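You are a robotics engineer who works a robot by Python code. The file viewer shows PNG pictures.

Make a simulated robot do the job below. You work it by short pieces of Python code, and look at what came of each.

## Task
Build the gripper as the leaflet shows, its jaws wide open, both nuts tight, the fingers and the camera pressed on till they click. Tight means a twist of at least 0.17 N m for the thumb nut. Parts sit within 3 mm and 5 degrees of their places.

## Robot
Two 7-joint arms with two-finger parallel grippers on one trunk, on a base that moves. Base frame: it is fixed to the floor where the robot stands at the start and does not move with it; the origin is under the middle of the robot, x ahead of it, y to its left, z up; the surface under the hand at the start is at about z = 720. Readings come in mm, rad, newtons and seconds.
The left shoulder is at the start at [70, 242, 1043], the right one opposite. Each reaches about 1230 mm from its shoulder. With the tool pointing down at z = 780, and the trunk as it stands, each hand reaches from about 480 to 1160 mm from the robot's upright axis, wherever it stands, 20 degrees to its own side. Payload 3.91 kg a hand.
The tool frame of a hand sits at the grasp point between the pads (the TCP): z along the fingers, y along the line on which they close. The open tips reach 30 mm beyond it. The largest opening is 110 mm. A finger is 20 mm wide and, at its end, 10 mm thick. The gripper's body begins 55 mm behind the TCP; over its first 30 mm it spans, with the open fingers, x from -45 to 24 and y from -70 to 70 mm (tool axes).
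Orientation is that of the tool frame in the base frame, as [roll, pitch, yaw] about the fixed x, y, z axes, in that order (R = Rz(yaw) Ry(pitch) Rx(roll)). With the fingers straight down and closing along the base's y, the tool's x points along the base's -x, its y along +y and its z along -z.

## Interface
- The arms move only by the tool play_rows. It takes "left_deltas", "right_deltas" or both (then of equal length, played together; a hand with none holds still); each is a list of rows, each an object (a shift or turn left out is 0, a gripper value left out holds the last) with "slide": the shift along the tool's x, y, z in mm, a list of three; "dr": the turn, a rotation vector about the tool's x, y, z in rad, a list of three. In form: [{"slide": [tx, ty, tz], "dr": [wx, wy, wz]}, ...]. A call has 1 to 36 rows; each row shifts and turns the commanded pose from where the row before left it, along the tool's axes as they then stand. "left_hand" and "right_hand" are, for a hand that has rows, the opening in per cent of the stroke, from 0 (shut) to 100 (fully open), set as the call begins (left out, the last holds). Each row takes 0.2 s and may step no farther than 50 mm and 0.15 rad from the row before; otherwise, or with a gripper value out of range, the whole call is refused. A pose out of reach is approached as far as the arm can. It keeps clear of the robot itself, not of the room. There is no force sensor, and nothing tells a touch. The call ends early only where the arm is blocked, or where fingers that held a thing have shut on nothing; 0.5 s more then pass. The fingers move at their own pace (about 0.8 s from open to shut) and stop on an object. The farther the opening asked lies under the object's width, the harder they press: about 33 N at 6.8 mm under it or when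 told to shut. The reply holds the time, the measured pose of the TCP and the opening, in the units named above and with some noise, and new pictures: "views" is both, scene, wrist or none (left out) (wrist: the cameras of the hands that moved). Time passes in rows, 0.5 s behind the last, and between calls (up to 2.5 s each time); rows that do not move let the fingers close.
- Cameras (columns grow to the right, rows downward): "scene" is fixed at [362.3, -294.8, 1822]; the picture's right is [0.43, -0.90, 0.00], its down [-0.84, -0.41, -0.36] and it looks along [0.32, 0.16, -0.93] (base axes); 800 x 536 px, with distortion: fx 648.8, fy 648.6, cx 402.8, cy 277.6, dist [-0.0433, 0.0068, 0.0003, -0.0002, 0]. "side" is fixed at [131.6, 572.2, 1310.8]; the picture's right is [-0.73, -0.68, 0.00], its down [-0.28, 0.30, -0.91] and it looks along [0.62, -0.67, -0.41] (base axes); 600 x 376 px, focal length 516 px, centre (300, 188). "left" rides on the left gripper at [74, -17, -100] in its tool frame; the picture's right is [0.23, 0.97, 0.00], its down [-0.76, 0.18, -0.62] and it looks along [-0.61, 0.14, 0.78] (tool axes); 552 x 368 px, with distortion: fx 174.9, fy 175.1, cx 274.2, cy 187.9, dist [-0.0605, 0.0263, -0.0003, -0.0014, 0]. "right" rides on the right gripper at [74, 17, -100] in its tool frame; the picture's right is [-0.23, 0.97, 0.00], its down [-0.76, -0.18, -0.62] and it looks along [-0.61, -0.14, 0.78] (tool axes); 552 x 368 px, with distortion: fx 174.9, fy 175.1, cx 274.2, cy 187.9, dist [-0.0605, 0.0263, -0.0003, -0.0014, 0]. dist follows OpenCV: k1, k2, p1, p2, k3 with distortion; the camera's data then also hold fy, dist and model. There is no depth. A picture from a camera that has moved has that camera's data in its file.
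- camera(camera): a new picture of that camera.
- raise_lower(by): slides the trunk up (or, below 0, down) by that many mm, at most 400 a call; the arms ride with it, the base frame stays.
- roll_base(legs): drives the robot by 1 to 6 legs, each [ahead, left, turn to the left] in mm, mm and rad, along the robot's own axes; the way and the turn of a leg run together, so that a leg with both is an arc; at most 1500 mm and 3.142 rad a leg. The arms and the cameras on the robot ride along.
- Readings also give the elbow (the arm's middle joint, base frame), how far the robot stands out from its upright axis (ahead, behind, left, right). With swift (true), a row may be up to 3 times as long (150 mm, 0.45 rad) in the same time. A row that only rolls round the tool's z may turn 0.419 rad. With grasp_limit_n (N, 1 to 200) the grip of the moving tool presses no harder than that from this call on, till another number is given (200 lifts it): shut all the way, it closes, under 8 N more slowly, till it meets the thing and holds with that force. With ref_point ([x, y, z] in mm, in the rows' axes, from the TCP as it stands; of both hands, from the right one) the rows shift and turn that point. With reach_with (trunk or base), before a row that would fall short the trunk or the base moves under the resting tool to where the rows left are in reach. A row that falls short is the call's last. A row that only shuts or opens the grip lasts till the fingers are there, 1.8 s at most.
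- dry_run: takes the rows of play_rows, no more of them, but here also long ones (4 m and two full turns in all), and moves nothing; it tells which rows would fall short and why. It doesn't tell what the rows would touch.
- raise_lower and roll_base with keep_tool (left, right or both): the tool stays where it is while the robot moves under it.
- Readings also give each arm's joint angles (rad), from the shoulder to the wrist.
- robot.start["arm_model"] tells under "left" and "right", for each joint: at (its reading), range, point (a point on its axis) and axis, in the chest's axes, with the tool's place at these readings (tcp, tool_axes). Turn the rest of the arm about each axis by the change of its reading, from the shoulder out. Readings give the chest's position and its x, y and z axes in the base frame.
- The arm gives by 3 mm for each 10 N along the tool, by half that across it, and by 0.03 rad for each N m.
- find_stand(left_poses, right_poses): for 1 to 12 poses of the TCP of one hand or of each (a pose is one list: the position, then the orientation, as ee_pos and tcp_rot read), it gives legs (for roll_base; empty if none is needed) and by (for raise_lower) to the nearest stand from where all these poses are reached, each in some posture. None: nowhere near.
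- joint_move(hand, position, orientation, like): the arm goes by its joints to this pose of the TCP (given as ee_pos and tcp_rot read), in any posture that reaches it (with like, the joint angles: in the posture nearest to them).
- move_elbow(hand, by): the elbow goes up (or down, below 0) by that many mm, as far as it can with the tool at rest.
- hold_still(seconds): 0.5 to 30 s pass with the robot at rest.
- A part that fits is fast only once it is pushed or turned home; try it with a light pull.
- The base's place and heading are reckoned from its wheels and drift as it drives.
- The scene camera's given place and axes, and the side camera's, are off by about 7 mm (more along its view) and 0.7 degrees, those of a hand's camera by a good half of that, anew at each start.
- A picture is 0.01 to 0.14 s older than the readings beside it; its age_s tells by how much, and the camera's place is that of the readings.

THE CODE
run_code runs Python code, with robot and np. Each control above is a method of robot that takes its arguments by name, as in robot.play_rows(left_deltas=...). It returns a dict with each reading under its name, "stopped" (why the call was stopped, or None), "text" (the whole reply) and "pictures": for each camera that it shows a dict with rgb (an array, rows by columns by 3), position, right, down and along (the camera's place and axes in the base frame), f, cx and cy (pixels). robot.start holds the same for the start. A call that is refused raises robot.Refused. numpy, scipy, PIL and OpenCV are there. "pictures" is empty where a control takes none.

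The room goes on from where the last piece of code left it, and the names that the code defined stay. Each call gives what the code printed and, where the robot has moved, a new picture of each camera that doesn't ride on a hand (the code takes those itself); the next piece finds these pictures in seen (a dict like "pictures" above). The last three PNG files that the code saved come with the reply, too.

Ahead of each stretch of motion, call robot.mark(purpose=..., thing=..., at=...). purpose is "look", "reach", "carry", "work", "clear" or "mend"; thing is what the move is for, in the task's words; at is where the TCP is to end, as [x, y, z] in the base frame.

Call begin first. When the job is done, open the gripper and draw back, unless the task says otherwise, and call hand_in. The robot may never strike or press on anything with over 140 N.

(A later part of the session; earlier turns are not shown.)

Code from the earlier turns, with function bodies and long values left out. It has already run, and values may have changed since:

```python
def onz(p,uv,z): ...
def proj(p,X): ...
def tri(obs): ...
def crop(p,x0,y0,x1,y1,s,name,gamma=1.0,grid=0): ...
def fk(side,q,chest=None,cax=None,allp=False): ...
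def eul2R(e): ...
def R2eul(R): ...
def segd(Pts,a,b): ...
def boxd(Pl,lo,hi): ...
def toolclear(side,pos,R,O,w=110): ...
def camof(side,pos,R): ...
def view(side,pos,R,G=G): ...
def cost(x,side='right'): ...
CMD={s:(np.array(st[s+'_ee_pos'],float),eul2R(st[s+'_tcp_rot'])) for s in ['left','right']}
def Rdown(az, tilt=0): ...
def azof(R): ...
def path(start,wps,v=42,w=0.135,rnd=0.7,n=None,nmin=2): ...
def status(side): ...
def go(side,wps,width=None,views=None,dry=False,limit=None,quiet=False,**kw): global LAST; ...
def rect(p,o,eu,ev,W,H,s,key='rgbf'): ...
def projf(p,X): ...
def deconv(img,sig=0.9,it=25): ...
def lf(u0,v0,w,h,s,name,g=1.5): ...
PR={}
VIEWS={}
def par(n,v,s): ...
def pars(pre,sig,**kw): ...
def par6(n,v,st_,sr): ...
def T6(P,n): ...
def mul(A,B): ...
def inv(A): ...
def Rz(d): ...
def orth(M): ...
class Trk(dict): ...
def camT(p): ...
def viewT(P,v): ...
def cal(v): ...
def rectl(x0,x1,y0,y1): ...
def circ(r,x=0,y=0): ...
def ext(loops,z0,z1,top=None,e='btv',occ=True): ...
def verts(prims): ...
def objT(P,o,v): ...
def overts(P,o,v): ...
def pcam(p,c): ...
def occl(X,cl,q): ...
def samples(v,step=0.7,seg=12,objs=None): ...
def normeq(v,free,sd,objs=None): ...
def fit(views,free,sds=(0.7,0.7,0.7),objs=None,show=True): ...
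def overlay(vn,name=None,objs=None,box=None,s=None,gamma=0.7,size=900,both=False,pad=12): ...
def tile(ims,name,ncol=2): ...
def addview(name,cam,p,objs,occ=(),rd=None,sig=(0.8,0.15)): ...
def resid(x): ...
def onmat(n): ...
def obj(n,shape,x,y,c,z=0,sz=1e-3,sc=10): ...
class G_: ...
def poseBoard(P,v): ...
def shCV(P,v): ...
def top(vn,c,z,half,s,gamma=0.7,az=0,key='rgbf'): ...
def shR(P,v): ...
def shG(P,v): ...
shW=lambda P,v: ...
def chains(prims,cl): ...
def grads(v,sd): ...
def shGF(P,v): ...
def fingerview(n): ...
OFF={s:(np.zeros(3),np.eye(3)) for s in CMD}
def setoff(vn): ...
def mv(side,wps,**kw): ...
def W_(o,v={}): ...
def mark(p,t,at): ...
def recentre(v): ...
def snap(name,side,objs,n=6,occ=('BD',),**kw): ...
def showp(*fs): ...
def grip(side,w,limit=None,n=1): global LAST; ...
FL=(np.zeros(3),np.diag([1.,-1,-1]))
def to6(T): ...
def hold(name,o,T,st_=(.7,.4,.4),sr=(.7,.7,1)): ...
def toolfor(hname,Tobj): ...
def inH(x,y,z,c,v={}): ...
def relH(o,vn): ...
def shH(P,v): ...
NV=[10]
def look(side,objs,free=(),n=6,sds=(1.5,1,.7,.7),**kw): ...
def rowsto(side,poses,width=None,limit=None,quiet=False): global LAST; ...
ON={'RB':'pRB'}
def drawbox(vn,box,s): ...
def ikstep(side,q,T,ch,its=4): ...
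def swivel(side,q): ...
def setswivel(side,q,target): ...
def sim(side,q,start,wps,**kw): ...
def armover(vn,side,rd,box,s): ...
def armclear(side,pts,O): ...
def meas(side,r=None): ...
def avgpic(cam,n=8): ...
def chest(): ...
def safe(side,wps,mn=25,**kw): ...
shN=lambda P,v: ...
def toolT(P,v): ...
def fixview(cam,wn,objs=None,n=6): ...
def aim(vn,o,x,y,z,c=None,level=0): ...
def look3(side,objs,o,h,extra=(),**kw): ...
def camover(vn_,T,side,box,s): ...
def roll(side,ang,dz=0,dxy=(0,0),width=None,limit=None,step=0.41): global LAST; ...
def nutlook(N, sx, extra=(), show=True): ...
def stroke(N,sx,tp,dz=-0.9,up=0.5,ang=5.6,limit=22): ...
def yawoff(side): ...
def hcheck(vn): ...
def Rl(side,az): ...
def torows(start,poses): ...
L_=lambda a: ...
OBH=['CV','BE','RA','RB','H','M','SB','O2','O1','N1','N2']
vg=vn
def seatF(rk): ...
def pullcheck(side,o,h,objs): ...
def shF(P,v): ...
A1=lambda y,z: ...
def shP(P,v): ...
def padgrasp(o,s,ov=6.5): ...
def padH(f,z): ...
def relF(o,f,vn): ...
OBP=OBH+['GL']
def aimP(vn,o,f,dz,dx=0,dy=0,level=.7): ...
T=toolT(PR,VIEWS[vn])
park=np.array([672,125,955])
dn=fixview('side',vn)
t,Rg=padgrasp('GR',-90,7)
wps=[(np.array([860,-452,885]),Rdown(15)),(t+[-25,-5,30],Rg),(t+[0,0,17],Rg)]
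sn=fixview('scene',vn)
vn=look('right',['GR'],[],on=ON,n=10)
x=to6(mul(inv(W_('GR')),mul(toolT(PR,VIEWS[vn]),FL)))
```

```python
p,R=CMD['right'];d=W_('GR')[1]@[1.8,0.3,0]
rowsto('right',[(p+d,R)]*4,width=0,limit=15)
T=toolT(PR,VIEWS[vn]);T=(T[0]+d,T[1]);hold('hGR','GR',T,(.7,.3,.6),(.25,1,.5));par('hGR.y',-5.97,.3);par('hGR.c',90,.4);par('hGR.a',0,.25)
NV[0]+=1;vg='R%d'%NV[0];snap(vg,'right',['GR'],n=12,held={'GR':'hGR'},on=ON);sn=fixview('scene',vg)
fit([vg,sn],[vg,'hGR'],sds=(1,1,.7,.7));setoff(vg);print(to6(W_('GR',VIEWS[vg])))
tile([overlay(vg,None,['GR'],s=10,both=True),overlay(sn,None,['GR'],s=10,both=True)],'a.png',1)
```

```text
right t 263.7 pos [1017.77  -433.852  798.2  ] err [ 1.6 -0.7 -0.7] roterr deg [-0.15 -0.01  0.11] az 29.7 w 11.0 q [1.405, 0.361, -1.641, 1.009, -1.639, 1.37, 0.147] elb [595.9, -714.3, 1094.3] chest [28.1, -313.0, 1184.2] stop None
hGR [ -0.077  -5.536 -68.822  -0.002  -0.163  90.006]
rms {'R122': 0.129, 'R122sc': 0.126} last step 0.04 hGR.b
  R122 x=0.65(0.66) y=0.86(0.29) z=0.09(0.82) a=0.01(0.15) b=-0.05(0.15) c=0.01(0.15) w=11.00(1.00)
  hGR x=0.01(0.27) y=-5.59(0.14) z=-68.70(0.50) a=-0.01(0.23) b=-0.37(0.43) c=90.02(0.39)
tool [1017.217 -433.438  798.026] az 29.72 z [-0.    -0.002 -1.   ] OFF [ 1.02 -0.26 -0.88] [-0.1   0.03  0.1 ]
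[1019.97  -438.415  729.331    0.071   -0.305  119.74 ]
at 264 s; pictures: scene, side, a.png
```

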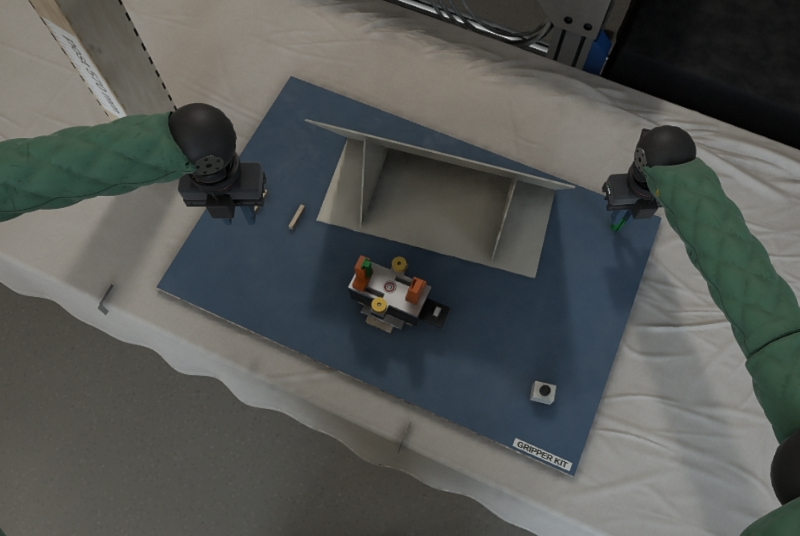

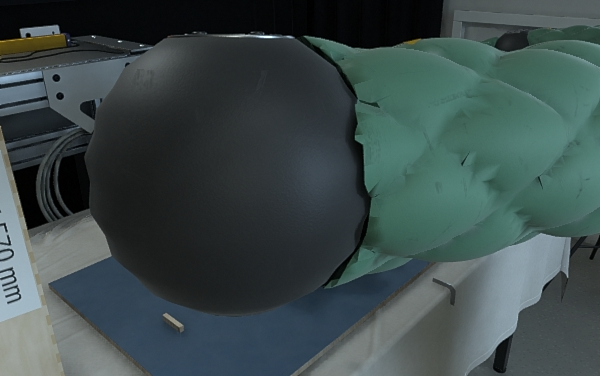

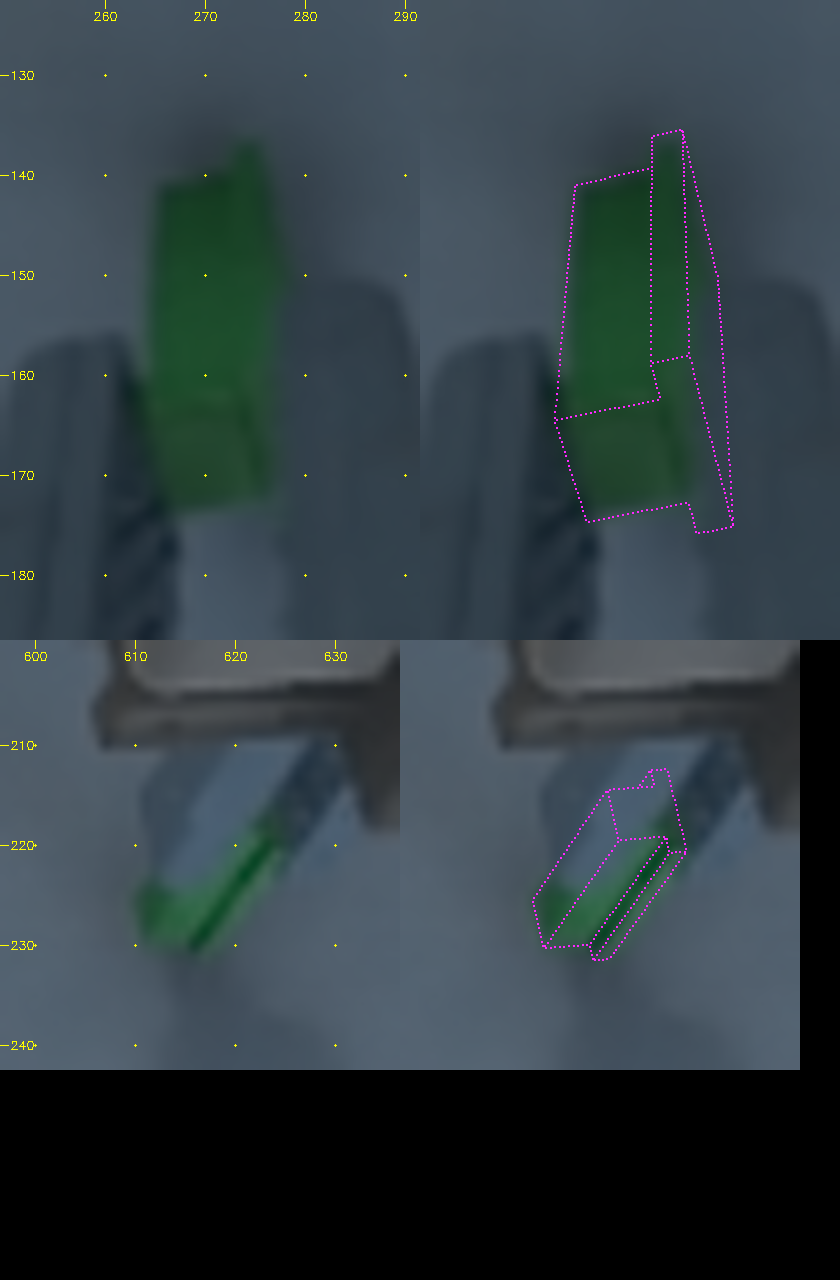

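```python
def look2(side,objs,o,h,extra=(),more=(),**kw):
    vn=look(side,objs,[h],held={o:h},on=ON,**kw);sn=fixview('scene',vn)
    fit([vn,sn]+list(more),[vn,h]+list(extra),show=False);print('   with scene camera',relH(o,vn).round(2));showp(h,*extra);setoff(vn);return vn
par6('pO1',[0.1,-44.55,8.5,0,0,89.9],[.3,1,.2],[.2,.2,.4])
T=toolT(PR,VIEWS[vg]);Tt=toolfor('hGR',inH(*padH('O1',55.7+6)));print(Tt[0],azof(Tt[1]))
wps=[(T[0]+[-4,-2,20],T[1]),(np.array([900,-458,860]),Rdown(15)),(np.array([745,-420,925]),Rdown(2)),(np.array([710,-260,952]),Tt[1]),(Tt[0]+[0,-8,10],Tt[1]),(Tt[0],Tt[1])]
safe('right',wps)
mark('carry','right pad',Tt[0])
mv('right',wps)
OBP=OBH+['GL','GR']
vn=look2('right',OBP,'GR','hGR',['pO1'],[vg],n=10,sds=(2,1.5,1,.7,.7));print('in slot frame',relF('GR','O1',vn))
tile([overlay(vn,None,['GR','O1'],s=12,both=True)],'a.png',1);tile([overlay(vn+'sc',None,['GR','O1'],s=10,both=True)],'c.png',1);overlay(vn,'b.png',['CV','H','O1','O2','GL','N1','N2'],s=6,both=True);
```

```text
[ 705.844 -151.422  939.724] 0.49859033727391017
16 rows, clear [481.  76. 465.  49.] margins [1.43 0.65 0.92 0.61 1.2  0.47 1.52] q7 end 1.48
right t 267.3 pos [ 703.994 -154.455  940.9  ] err [-0.8 -3.3  0.3] roterr deg [-0.14 -0.11 -0.  ] az 0.4 w 11.1 q [1.536, 0.253, -1.614, 1.742, -1.616, 1.52, 1.485] elb [616.5, -659.0, 1161.8] chest [27.2, -312.2, 1182.8] stop None
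R123 rms 0.093 tool [ 705.358 -152.774  941.468] az 0.40 z [-0.006 -0.001 -1.   ] OFF [ 0.53 -1.61  0.87] [-0.13  0.01  0.01]
  hGR x=-0.02(0.27) y=-5.91(0.15) z=-68.73(0.54) a=-0.07(0.22) b=-0.40(0.32) c=90.03(0.38)
   GR in housing frame [ -0.41 -45.69  71.92  -0.1   -0.05  89.81]
   with scene camera [ -0.38 -45.48  71.99  -0.03  -0.    89.81]
  hGR x=-0.00(0.25) y=-5.68(0.12) z=-68.66(0.52) a=-0.00(0.21) b=-0.35(0.28) c=90.03(0.38)
  pO1 x=0.18(0.13) y=-44.73(0.12) z=8.47(0.19) a=0.11(0.16) b=0.07(0.18) c=89.77(0.27)
tool [ 705.373 -152.809  941.47 ] az 0.40 z [-0.006 -0.001 -1.   ] OFF [ 0.55 -1.65  0.87] [-0.13  0.01  0.01]
in slot frame [-1.206  0.635  7.826 -0.073  0.144  0.04 ]
at 267 s; pictures: scene, side, a.png, c.png, b.png
```

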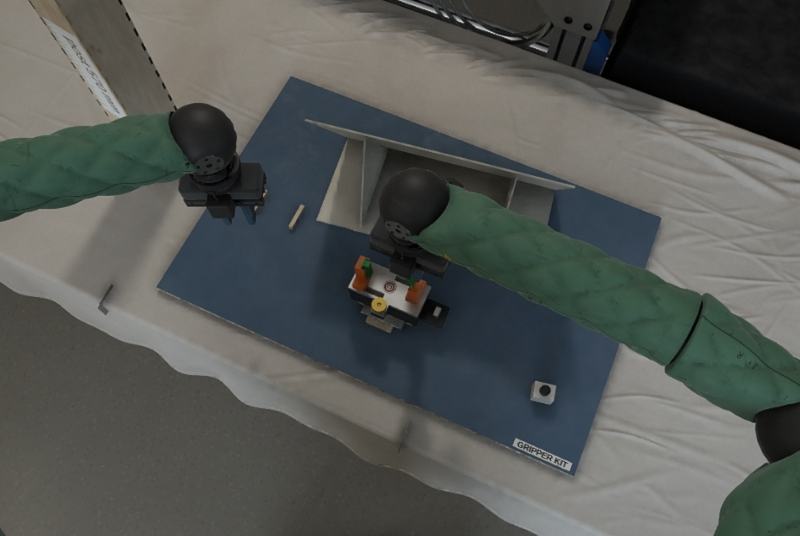

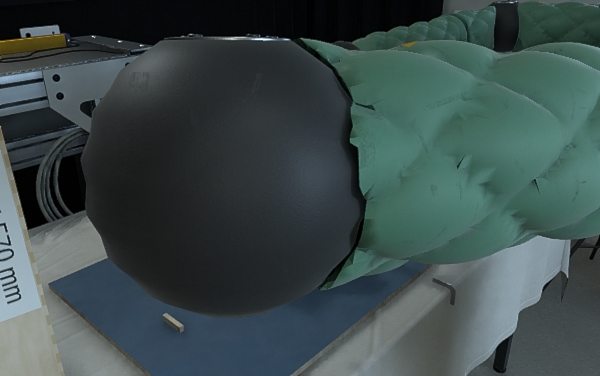

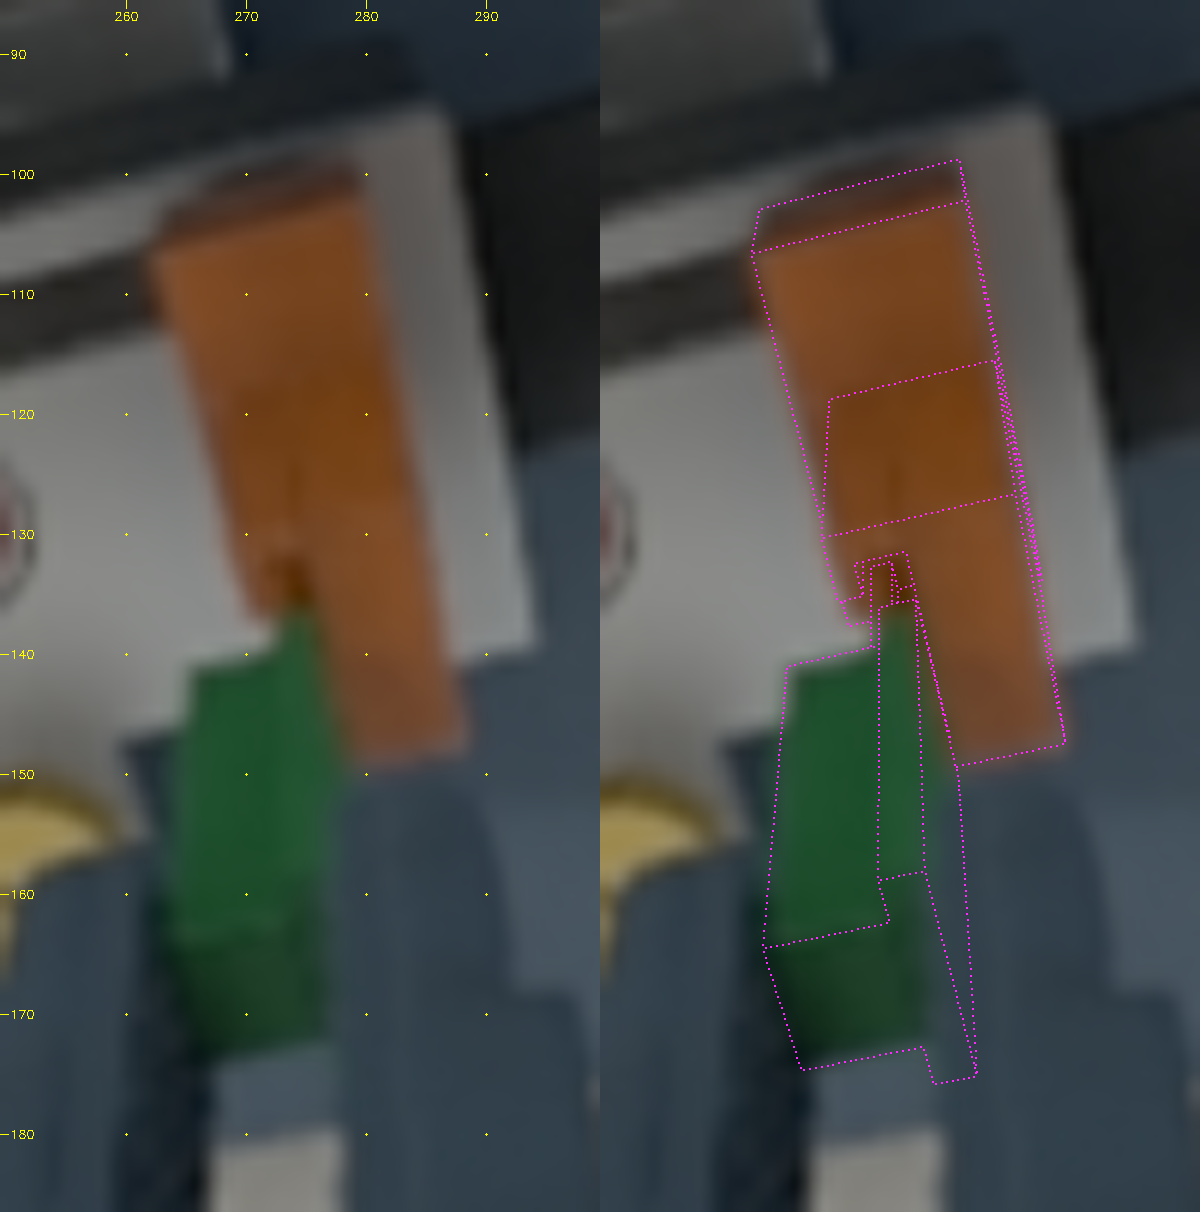

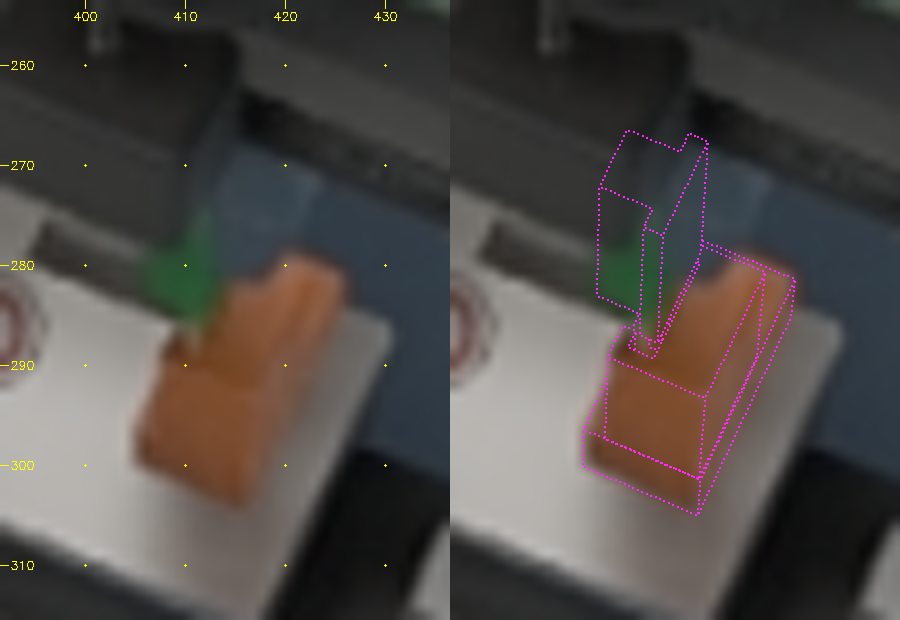

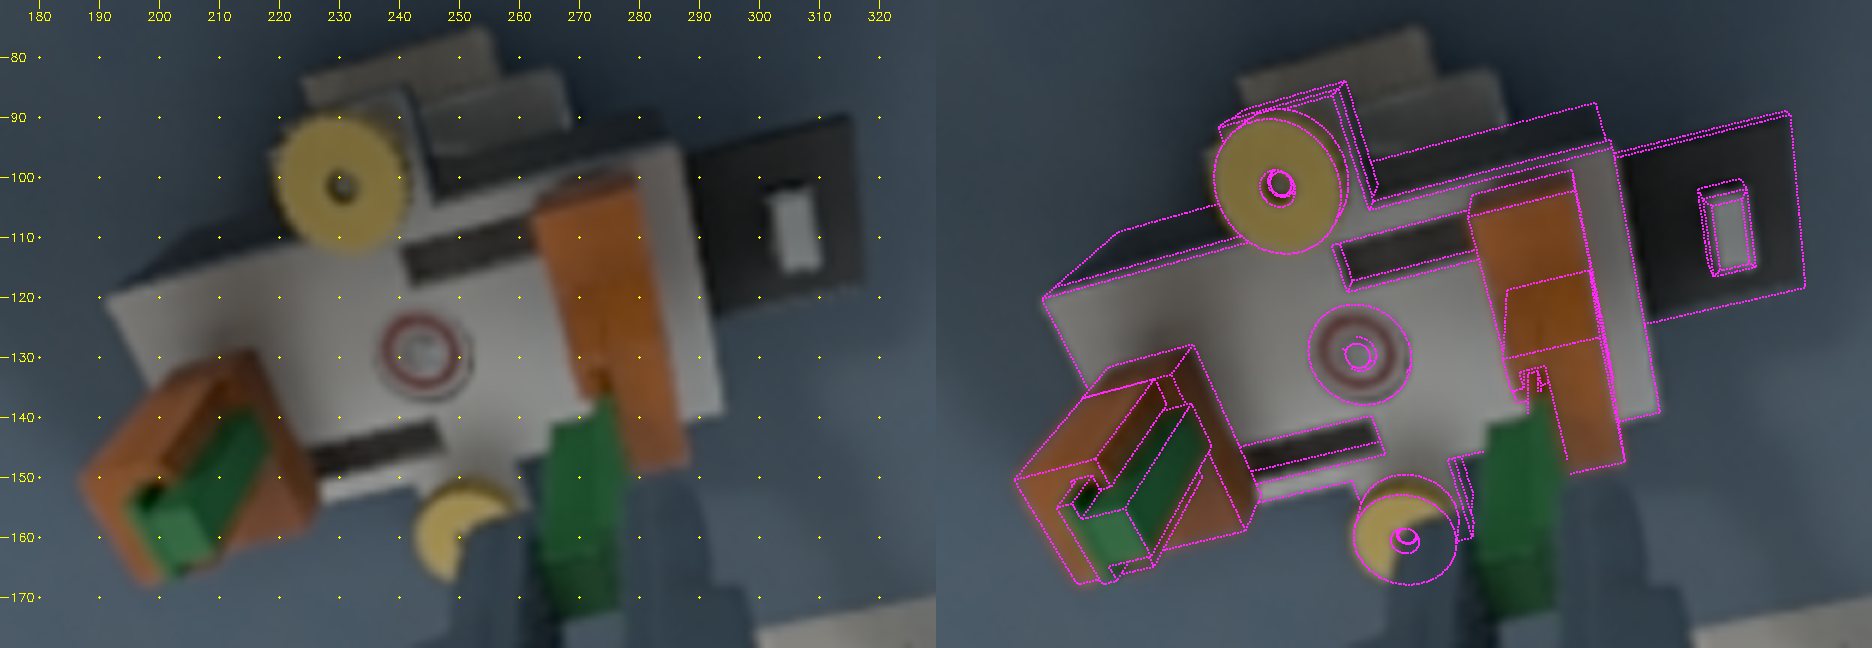

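```python
for k in 'xyzabc': par('hGR.'+k,PR['hGR.'+k],dict(x=.3,y=.12,z=.3,a=.2,b=.4,c=.3)[k])
rowsto('right',[aimP(vn,'GR','O1',4),aimP(vn,'GR','O1',1.2)])
vn=look2('right',OBP,'GR','hGR',['pO1'],n=12);print('in slot frame',relF('GR','O1',vn))
tile([overlay(vn,None,['GR','O1'],box=(257,118,292,165),s=16,both=True)],'a.png',1)
```

```text
right t 267.9 pos [ 703.688 -152.756  935.1  ] err [-1.8 -2.8  1.1] roterr deg [-0.16 -0.11  0.04] az 0.4 w 11.1 q [1.531, 0.25, -1.62, 1.738, -1.623, 1.513, 1.485] elb [619.6, -657.9, 1161.1] chest [27.3, -311.9, 1182.8] stop None
R124 rms 0.096 tool [ 706.341 -151.278  935.282] az 0.42 z [-0.005  0.001 -1.   ] OFF [ 0.89 -1.32  1.3 ] [-0.06 -0.05  0.07]
  hGR x=-0.02(0.17) y=-5.69(0.10) z=-68.67(0.27) a=0.03(0.18) b=-0.41(0.25) c=90.00(0.29)
   GR in housing frame [  0.66 -43.86  65.79   0.1   -0.12  89.8 ]
   with scene camera [  0.65 -43.86  65.79   0.1   -0.12  89.8 ]
  hGR x=-0.01(0.17) y=-5.69(0.10) z=-68.67(0.27) a=0.03(0.18) b=-0.41(0.25) c=90.00(0.29)
  pO1 x=0.13(0.13) y=-44.75(0.12) z=8.49(0.19) a=0.07(0.15) b=0.07(0.18) c=89.62(0.27)
tool [ 706.332 -151.283  935.284] az 0.42 z [-0.005  0.001 -1.   ] OFF [ 0.88 -1.32  1.3 ] [-0.06 -0.05  0.07]
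in slot frame [ 0.381 -0.449  1.6   -0.189 -0.028  0.175]
at 268 s; pictures: scene, side, a.png
```

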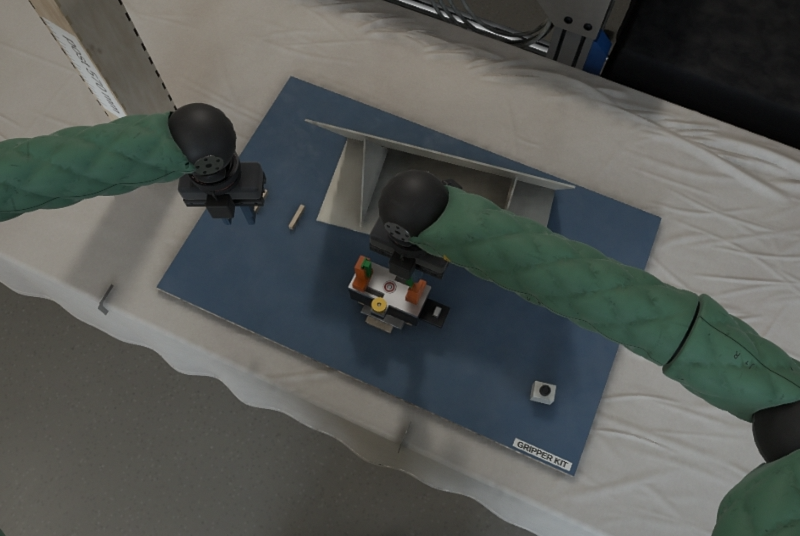

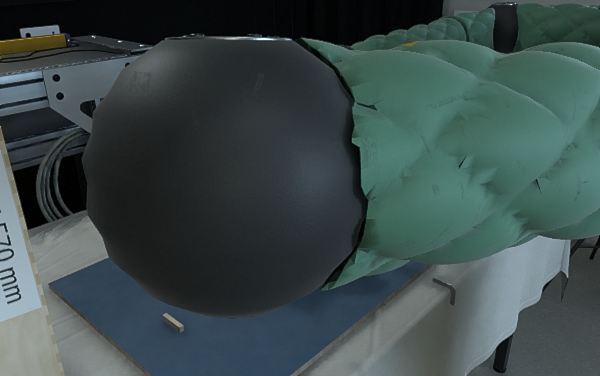

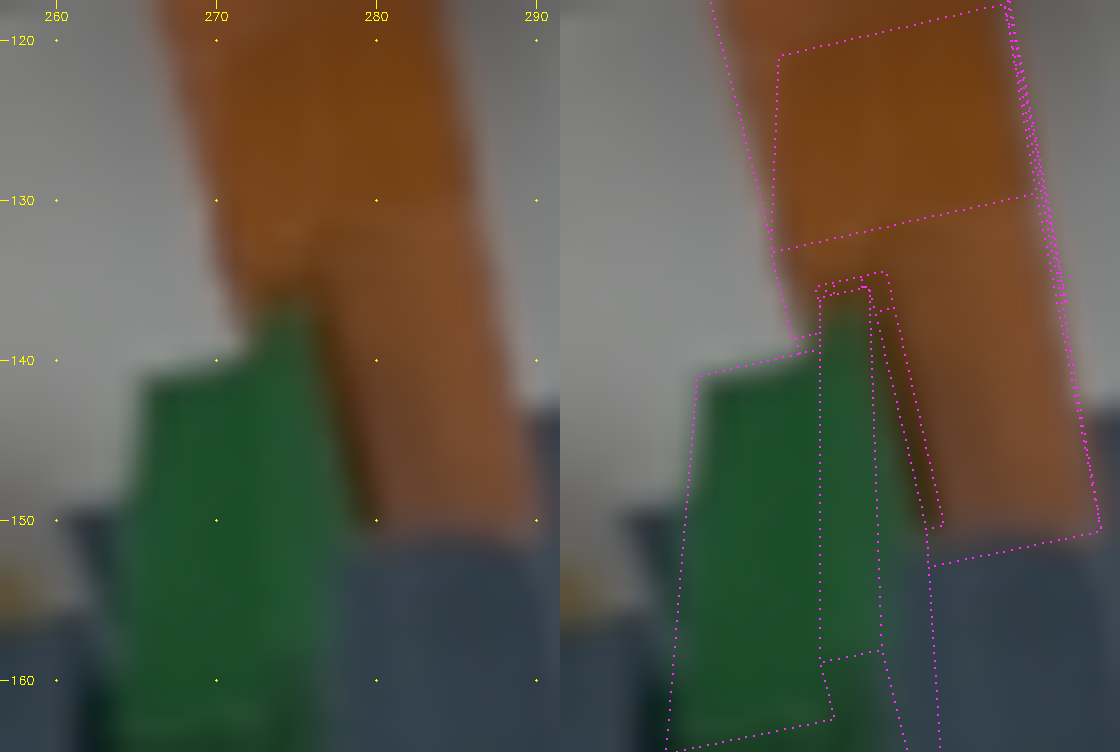

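```python
mark('work','right pad',toolT(PR,VIEWS[vn])[0]+[0,0,-39.5])
rowsto('right',[aimP(vn,'GR','O1',z,level=.3) for z in (0.6,-1,-3)])
par('hGR.z',PR['hGR.z'],1);par('hGR.b',PR['hGR.b'],2);par('hGR.x',PR['hGR.x'],1)
vn=look2('right',OBP,'GR','hGR',['pO1'],n=12);print('in slot frame',relF('GR','O1',vn))
tile([overlay(vn,None,['GR','O1'],box=(257,118,292,180),s=14,both=True)],'a.png',1)
```

```text
right t 268.8 pos [ 702.586 -152.16   929.9  ] err [-2.5 -1.9  0.5] roterr deg [-0.13 -0.15  0.21] az 0.4 w 11.1 q [1.525, 0.251, -1.623, 1.738, -1.628, 1.51, 1.485] elb [622.0, -655.0, 1155.4] chest [27.1, -312.0, 1182.8] stop None
R125 rms 0.094 tool [ 705.68  -151.904  930.725] az 0.44 z [-0.004  0.002 -1.   ] OFF [ 0.62 -1.6   1.35] [ 0.01 -0.13  0.26]
  hGR x=-0.08(0.33) y=-5.66(0.10) z=-68.78(0.74) a=0.05(0.18) b=-0.46(0.38) c=89.97(0.29)
   GR in housing frame [ -0.01 -44.41  61.12   0.15  -0.21  89.8 ]
   with scene camera [  0.07 -44.43  61.26   0.16  -0.2   89.8 ]
  hGR x=-0.00(0.20) y=-5.67(0.10) z=-68.63(0.45) a=0.06(0.18) b=-0.45(0.36) c=89.97(0.29)
  pO1 x=0.14(0.13) y=-44.77(0.12) z=8.51(0.19) a=0.07(0.15) b=0.05(0.17) c=89.60(0.27)
tool [ 705.681 -151.908  930.726] az 0.44 z [-0.004  0.002 -1.   ] OFF [ 0.62 -1.6   1.35] [ 0.01 -0.13  0.26]
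in slot frame [-0.174  0.122 -2.944 -0.256 -0.087  0.192]
at 269 s; pictures: scene, side, a.png
```

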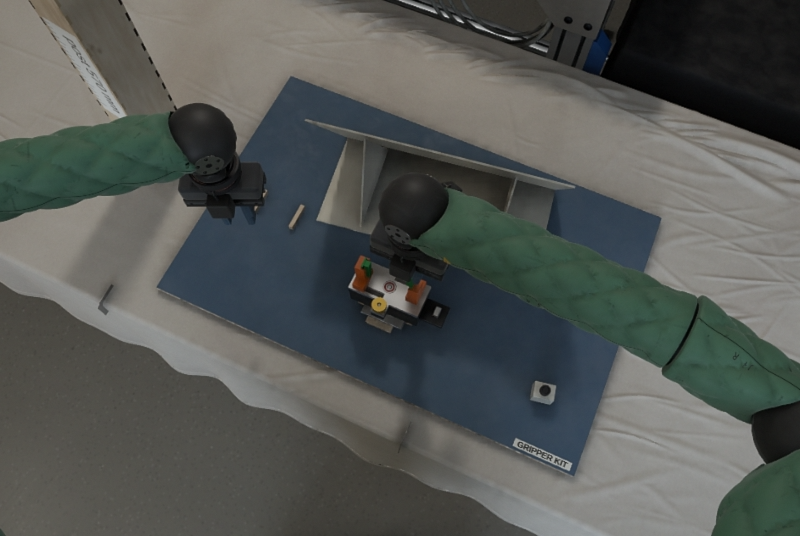

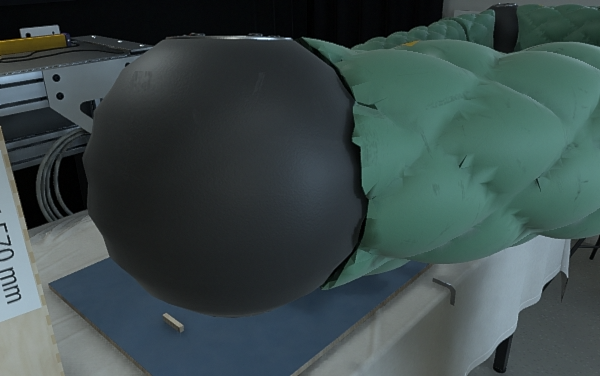

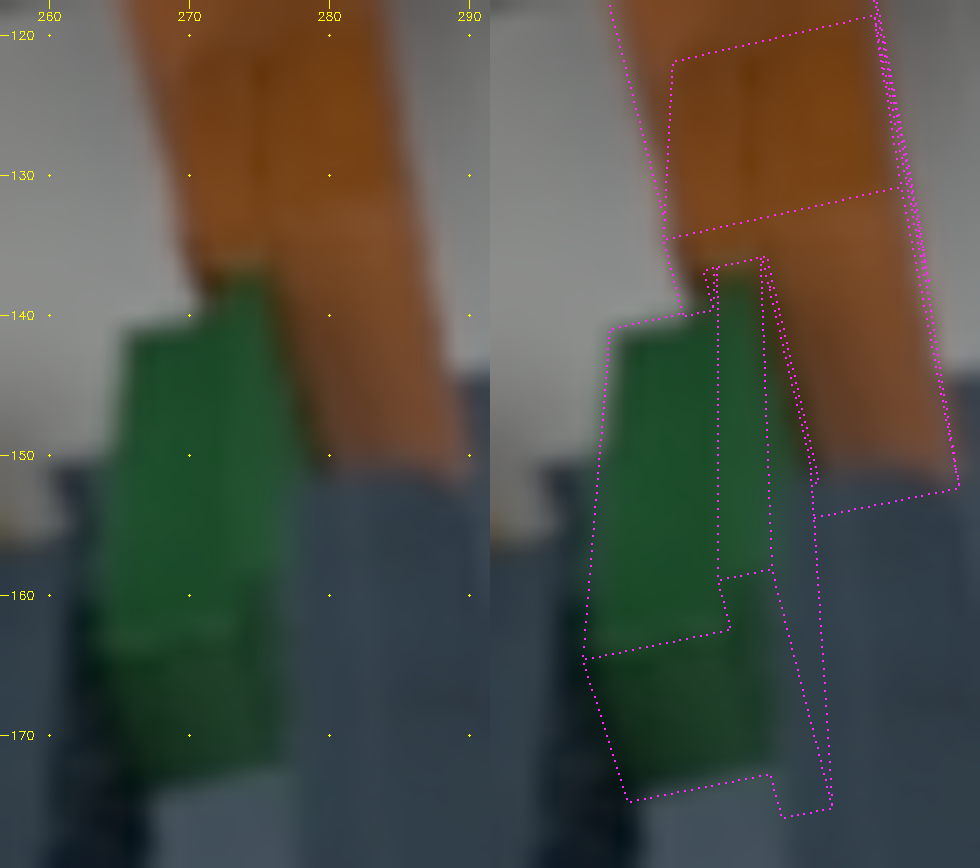

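```python
rowsto('right',[aimP(vn,'GR','O1',z,dx,0,level=.3) for z,dx in ((-7,-.1),(-14,-.2),(-22,-.3),(-29,-.5),(-34,-.7),(-36,-.8),(-37,-.8))])
vn=look2('right',OBP,'GR','hGR',['pO1','pO2','pGL'],n=12);print('in slot frame',relF('GR','O1',vn))
overlay(vn,'b.png',['CV','H','O1','O2','GL','GR','N1','N2'],s=5,both=True);
```

```text
right t 270.2 pos [ 704.884 -151.751  898.1  ] err [-0.4 -0.9  2.8] roterr deg [-0.01 -0.21  0.06] az 0.0 w 11.1 q [1.494, 0.246, -1.646, 1.724, -1.663, 1.484, 1.489] elb [615.4, -654.6, 1139.0] chest [27.0, -312.0, 1182.8] stop None
R126 rms 0.096 tool [ 706.733 -151.759  897.677] az -0.05 z [-0.005  0.001 -1.   ] OFF [ 1.49 -0.93  2.36] [-0.01 -0.12 -0.03]
  hGR x=0.12(0.37) y=-5.65(0.10) z=-68.57(0.74) a=-0.01(0.19) b=-0.73(0.59) c=90.04(0.30)
   GR in housing frame [  1.11 -44.35  28.28   0.02  -0.41  89.37]
   with scene camera [  1.08 -44.32  28.23   0.02  -0.4   89.37]
  hGR x=0.08(0.33) y=-5.65(0.10) z=-68.64(0.67) a=-0.01(0.18) b=-0.72(0.58) c=90.03(0.30)
  pO1 x=0.30(0.12) y=-44.86(0.12) z=8.45(0.19) a=0.04(0.18) b=0.00(0.16) c=89.69(0.28)
  pO2 x=-0.08(0.11) y=44.94(0.12) z=8.61(0.15) a=-0.08(0.14) b=0.03(0.13) c=-89.22(0.21)
  pGL x=-0.25(0.32) y=44.86(0.41) z=26.82(0.60) a=-0.28(0.44) b=-0.27(0.38) c=-89.24(0.66)
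tool [ 706.74  -151.738  897.695] az -0.05 z [-0.006  0.001 -1.   ] OFF [ 1.5  -0.91  2.38] [-0.02 -0.12 -0.03]
in slot frame [ -0.021  -0.776 -35.914  -0.399   0.021  -0.317]
at 270 s; pictures: scene, side, b.png
```

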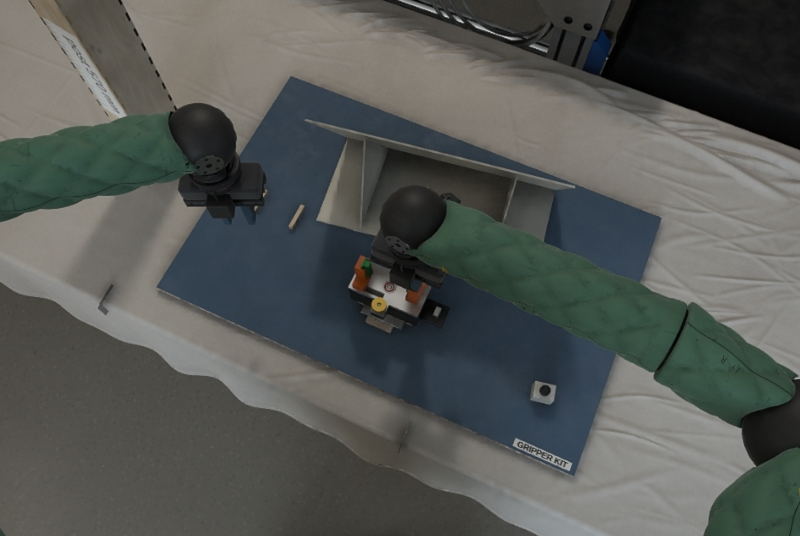

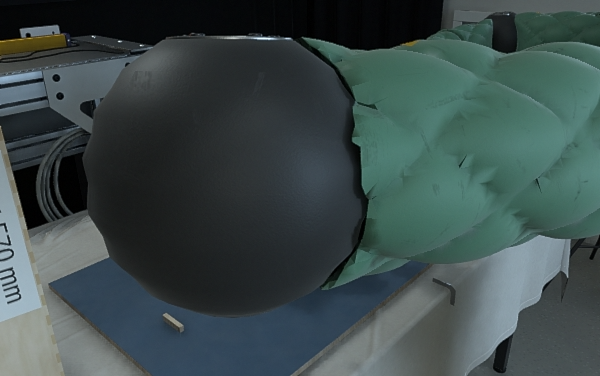

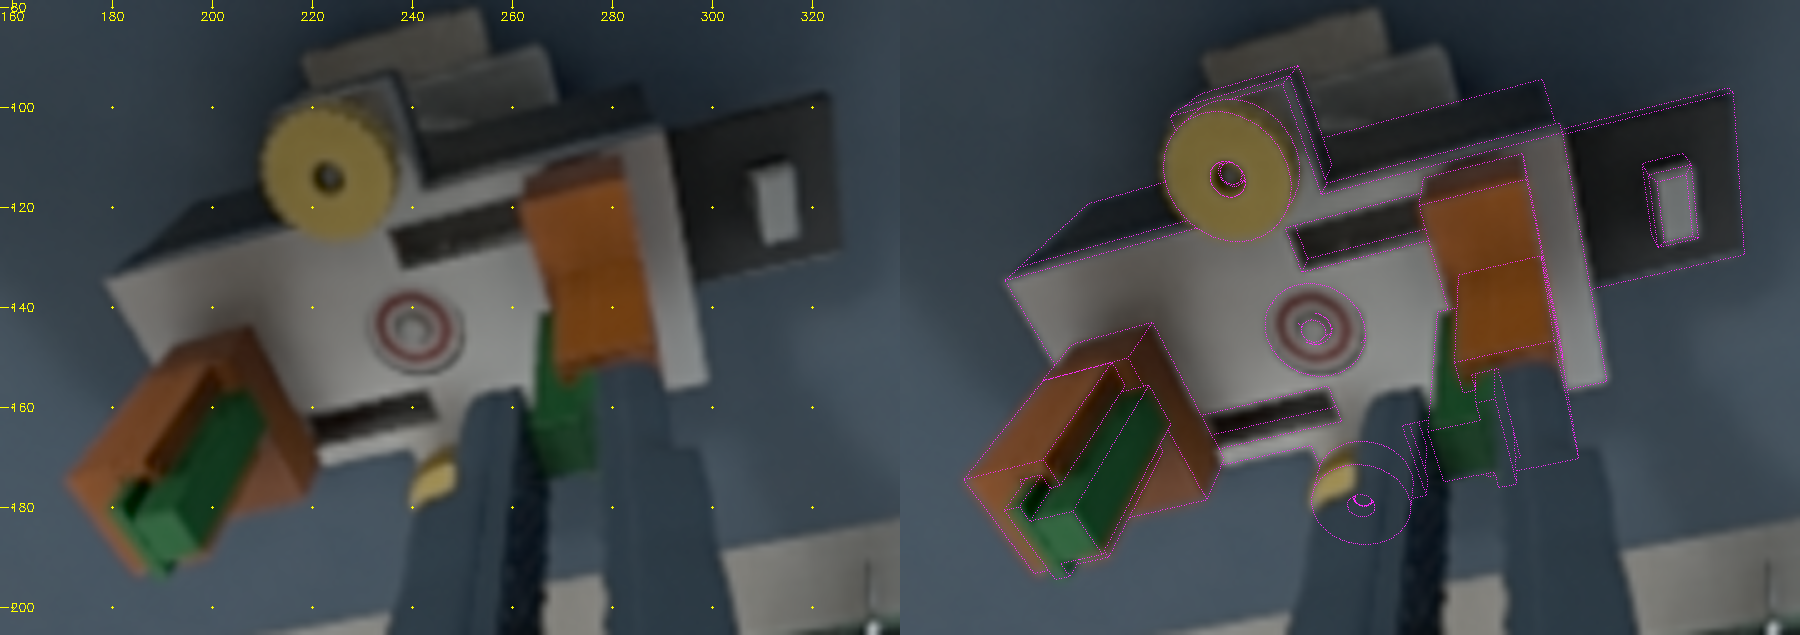

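```python
p,R=CMD['right'];rowsto('right',[(p+[-.5,-.4,-1.4],R)])
tC=W_('C')[0]+[0,0,42];RC=Rdown(PR['C.c']+90)
mark('clear','right pad',toolT(PR,VIEWS[vn])[0]+[0,0,30])
grip('right',26,limit=200)
par6('pGR',[0.3,-44.5,26.6,0,0,89.7],[.5,.7,1.5],1);ON['GR']='pGR'
vn=look('right',OBP,['pGR','pO1','pO2','pGL'],on=ON,n=12)
overlay(vn,'b.png',['CV','H','O1','O2','GL','GR','N1','N2'],s=5,both=True);showp('c','h')
```

```text
right t 270.7 pos [ 704.989 -153.151  897.3  ] err [ 0.2 -1.9  3.4] roterr deg [-0.01 -0.32  0.  ] az -0.0 w 11.1 q [1.492, 0.248, -1.648, 1.726, -1.667, 1.484, 1.489] elb [618.9, -656.1, 1135.9] chest [27.9, -312.2, 1182.6] stop None
right t 271.3 pos [ 705.283 -151.35   896.4  ] err [ 0.5 -0.1  2.5] roterr deg [-0.14 -0.44  0.12] az 0.1 w 25.7 q [1.494, 0.246, -1.648, 1.724, -1.667, 1.484, 1.489] elb [615.3, -657.4, 1139.7] chest [27.9, -311.7, 1182.4] stop None
R127 rms 0.109 tool [ 706.632 -149.942  897.002] az 0.04 z [-0.003 -0.003 -1.   ] OFF [1.89 1.29 3.09] [-0.23 -0.25  0.05]
  pGR x=0.15(0.40) y=-45.48(0.24) z=26.09(0.93) a=0.72(0.50) b=-0.06(0.55) c=89.42(0.91)
  pO1 x=0.38(0.13) y=-46.17(0.13) z=8.50(0.19) a=-0.22(0.16) b=-0.07(0.16) c=90.02(0.29)
  pO2 x=-0.16(0.12) y=44.86(0.15) z=8.67(0.18) a=0.14(0.15) b=-0.06(0.13) c=-89.35(0.21)
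  pGL x=-0.28(0.32) y=44.50(0.42) z=27.41(0.63) a=0.39(0.44) b=-0.11(0.35) c=-89.28(0.68)
  c a=17.43(0.04) b=13.45(0.04) h=29.94(0.12) lr=9.03(0.04) lh=7.46(0.15)
  h hx=28.93(0.03) hy=63.35(0.05) ix=23.84(0.02) iy=58.32(0.05) dp=10.72(0.40) bx=9.60(0.02) by=19.33(0.04) bz=-0.79(0.07) ey=11.77(0.03) ex=50.54(0.05) et=15.58(0.11) sx=40.14(0.05) sh=19.61(0.15) ah=7.08(0.14) kx=19.93(0.04) ky=105.77(0.09) kz=-26.32(0.07) ty=87.83(0.09) tx=8.94(0.06) tw=5.04(0.06) th=11.34(0.10) hb=47.03(0.14) sr=2.56(0.03) ar=3.96(0.07) ez=-0.96(0.08) ac=1.18(0.09) sc=0.48(0.12) tc=1.57(0.06)
at 271 s; pictures: scene, side, b.png
```

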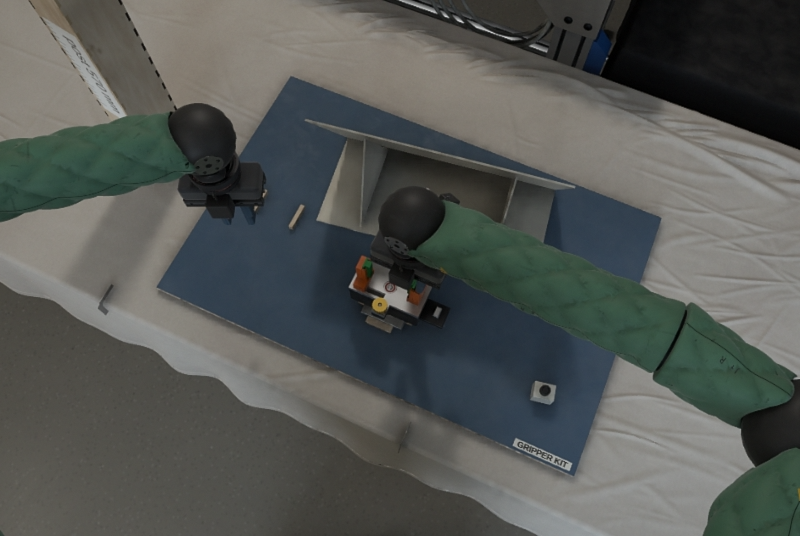

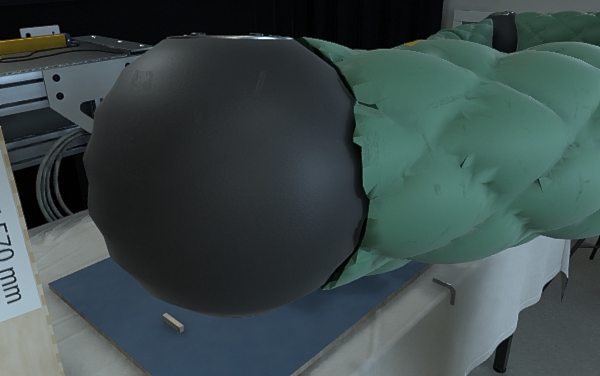

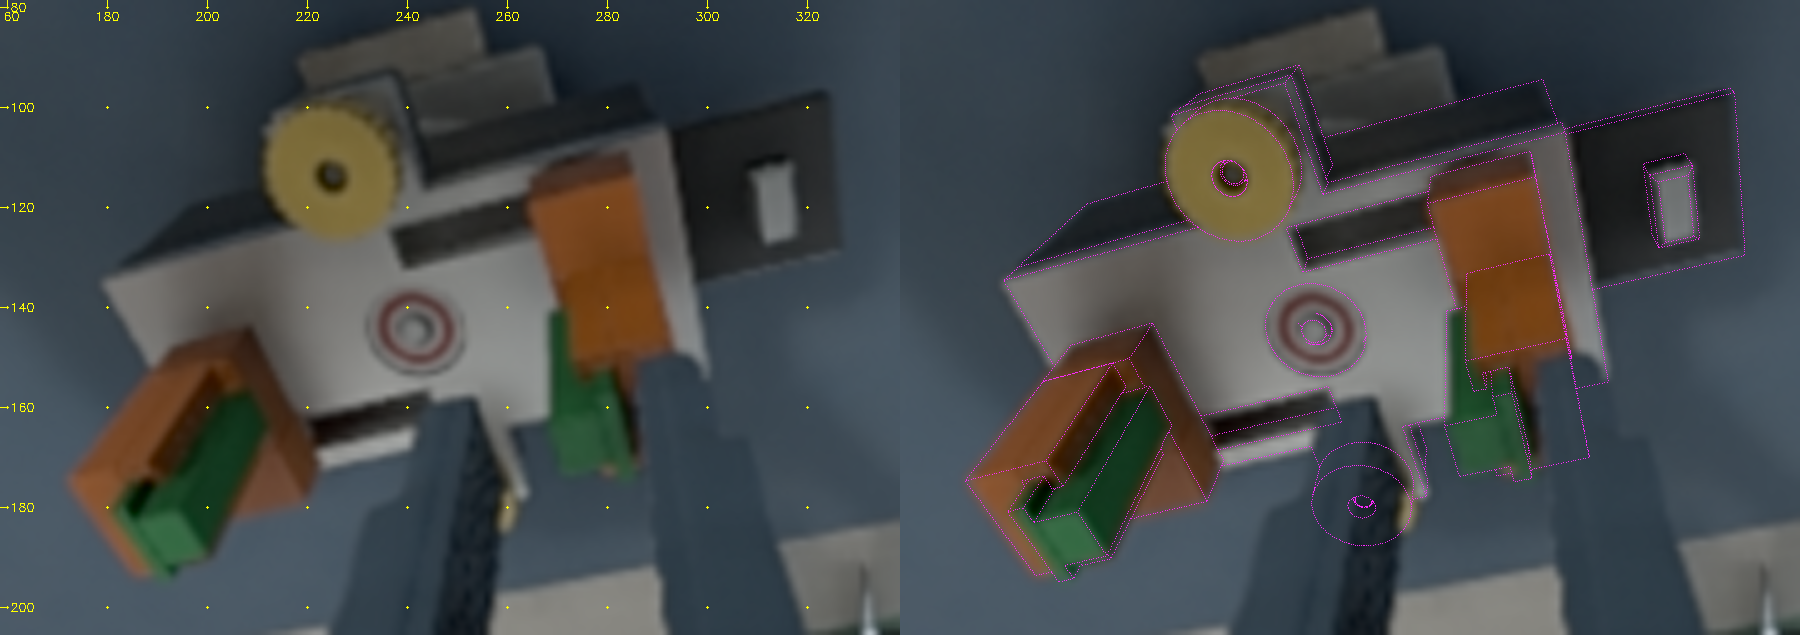

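```python
sn=fixview('scene',vn);fit([vn,sn],[vn,'H','pO1','pO2','pGL','pGR']);setoff(vn)
OFF['right']=(np.array([1.0,-0.5,1.0]),OFF['right'][1])
p0=CMD['right'][0]+OFF['right'][0];R0=OFF['right'][1]@CMD['right'][1]
tC=W_('C')[0]+[0,0,42];RC=Rdown(PR['C.c']+90)
mark('clear','right pad',p0+[0,0,25])
mv('right',[(p0+[0,0,25],R0)],v=15)
vn=look('right',OBP,['pGR','pO1','pO2','pGL'],on=ON,n=12);sn=fixview('scene',vn);fit([vn,sn],[vn,'H','pO1','pO2','pGL','pGR'],sds=(1.5,1,.7,.7));setoff(vn)
overlay(vn,'b.png',['CV','H','O1','O2','GL','GR','N1','N2'],s=5,both=True);
```

```text
rms {'R127': 0.101, 'R127sc': 0.112} last step 0.27 pGR.z
  R127 x=2.39(0.10) y=-0.12(0.09) z=-0.26(0.04) a=-0.08(0.01) b=0.04(0.03) c=-0.13(0.01) w=25.70(1.00)
  H x=704.78(0.05) y=-114.34(0.08) z=71.60(0.12) a=0.00(0.00) b=0.00(0.00) c=0.64(0.05)
  pO1 x=0.19(0.12) y=-46.20(0.12) z=8.44(0.19) a=0.24(0.16) b=-0.07(0.16) c=90.34(0.26)
  pO2 x=-0.21(0.12) y=44.82(0.13) z=8.63(0.16) a=0.27(0.15) b=-0.12(0.13) c=-89.44(0.20)
  pGL x=-0.39(0.32) y=44.50(0.41) z=27.18(0.62) a=0.47(0.44) b=-0.27(0.35) c=-89.35(0.68)
  pGR x=0.24(0.31) y=-45.33(0.20) z=25.89(0.69) a=1.60(0.32) b=-0.32(0.51) c=90.01(0.78)
tool [ 706.062 -151.207  897.185] az 0.02 z [ 0.    -0.002 -1.   ] OFF [1.32 0.03 3.27] [-0.14 -0.44  0.03]
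right t 272.5 pos [ 704.784 -151.751  918.8  ] err [ 0.  -0.5 -0.1] roterr deg [-0.01 -0.27  0.  ] az -0.0 w 26.3 q [1.513, 0.248, -1.63, 1.735, -1.642, 1.504, 1.492] elb [621.6, -654.3, 1150.3] chest [26.9, -312.3, 1182.5] stop None
R128 rms 0.096 tool [ 704.995 -152.861  919.151] az -0.06 z [ 0.     0.001 -1.   ] OFF [ 0.25 -1.63  0.24] [-0.   -0.45 -0.05]
  pGR x=0.32(0.38) y=-44.48(0.26) z=26.86(0.97) a=0.36(0.39) b=-0.18(0.50) c=90.21(0.83)
  pO1 x=0.13(0.13) y=-45.43(0.15) z=8.50(0.19) a=0.17(0.16) b=0.01(0.16) c=90.05(0.30)
  pO2 x=-0.10(0.12) y=44.57(0.16) z=8.59(0.18) a=-0.00(0.15) b=-0.04(0.14) c=-89.39(0.23)
  pGL x=-0.30(0.35) y=44.58(0.44) z=26.92(0.75) a=-0.07(0.50) b=-0.39(0.43) c=-89.40(0.71)
rms {'R128': 0.094, 'R128sc': 0.111} last step 0.08 pGL.z
  R128 x=0.61(0.11) y=0.71(0.09) z=0.02(0.04) a=0.05(0.01) b=-0.11(0.03) c=-0.08(0.01) w=26.30(1.00)
  H x=704.80(0.05) y=-113.23(0.07) z=71.13(0.12) a=0.00(0.00) b=-0.00(0.00) c=0.54(0.05)
  pO1 x=0.22(0.13) y=-45.40(0.12) z=8.45(0.18) a=0.29(0.15) b=0.04(0.16) c=89.86(0.27)
  pO2 x=-0.20(0.12) y=44.75(0.13) z=8.45(0.16) a=-0.08(0.14) b=0.00(0.13) c=-89.47(0.22)
  pGL x=-0.32(0.33) y=44.62(0.40) z=26.85(0.70) a=-0.23(0.49) b=-0.33(0.43) c=-89.37(0.71)
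  pGR x=0.20(0.27) y=-44.41(0.20) z=26.55(0.67) a=0.10(0.30) b=-0.19(0.46) c=89.89(0.74)
tool [ 705.368 -151.743  919.083] az -0.05 z [-0.002 -0.001 -1.   ] OFF [ 0.62 -0.51  0.17] [-0.09 -0.33 -0.04]
at 273 s; pictures: scene, side, b.png
```

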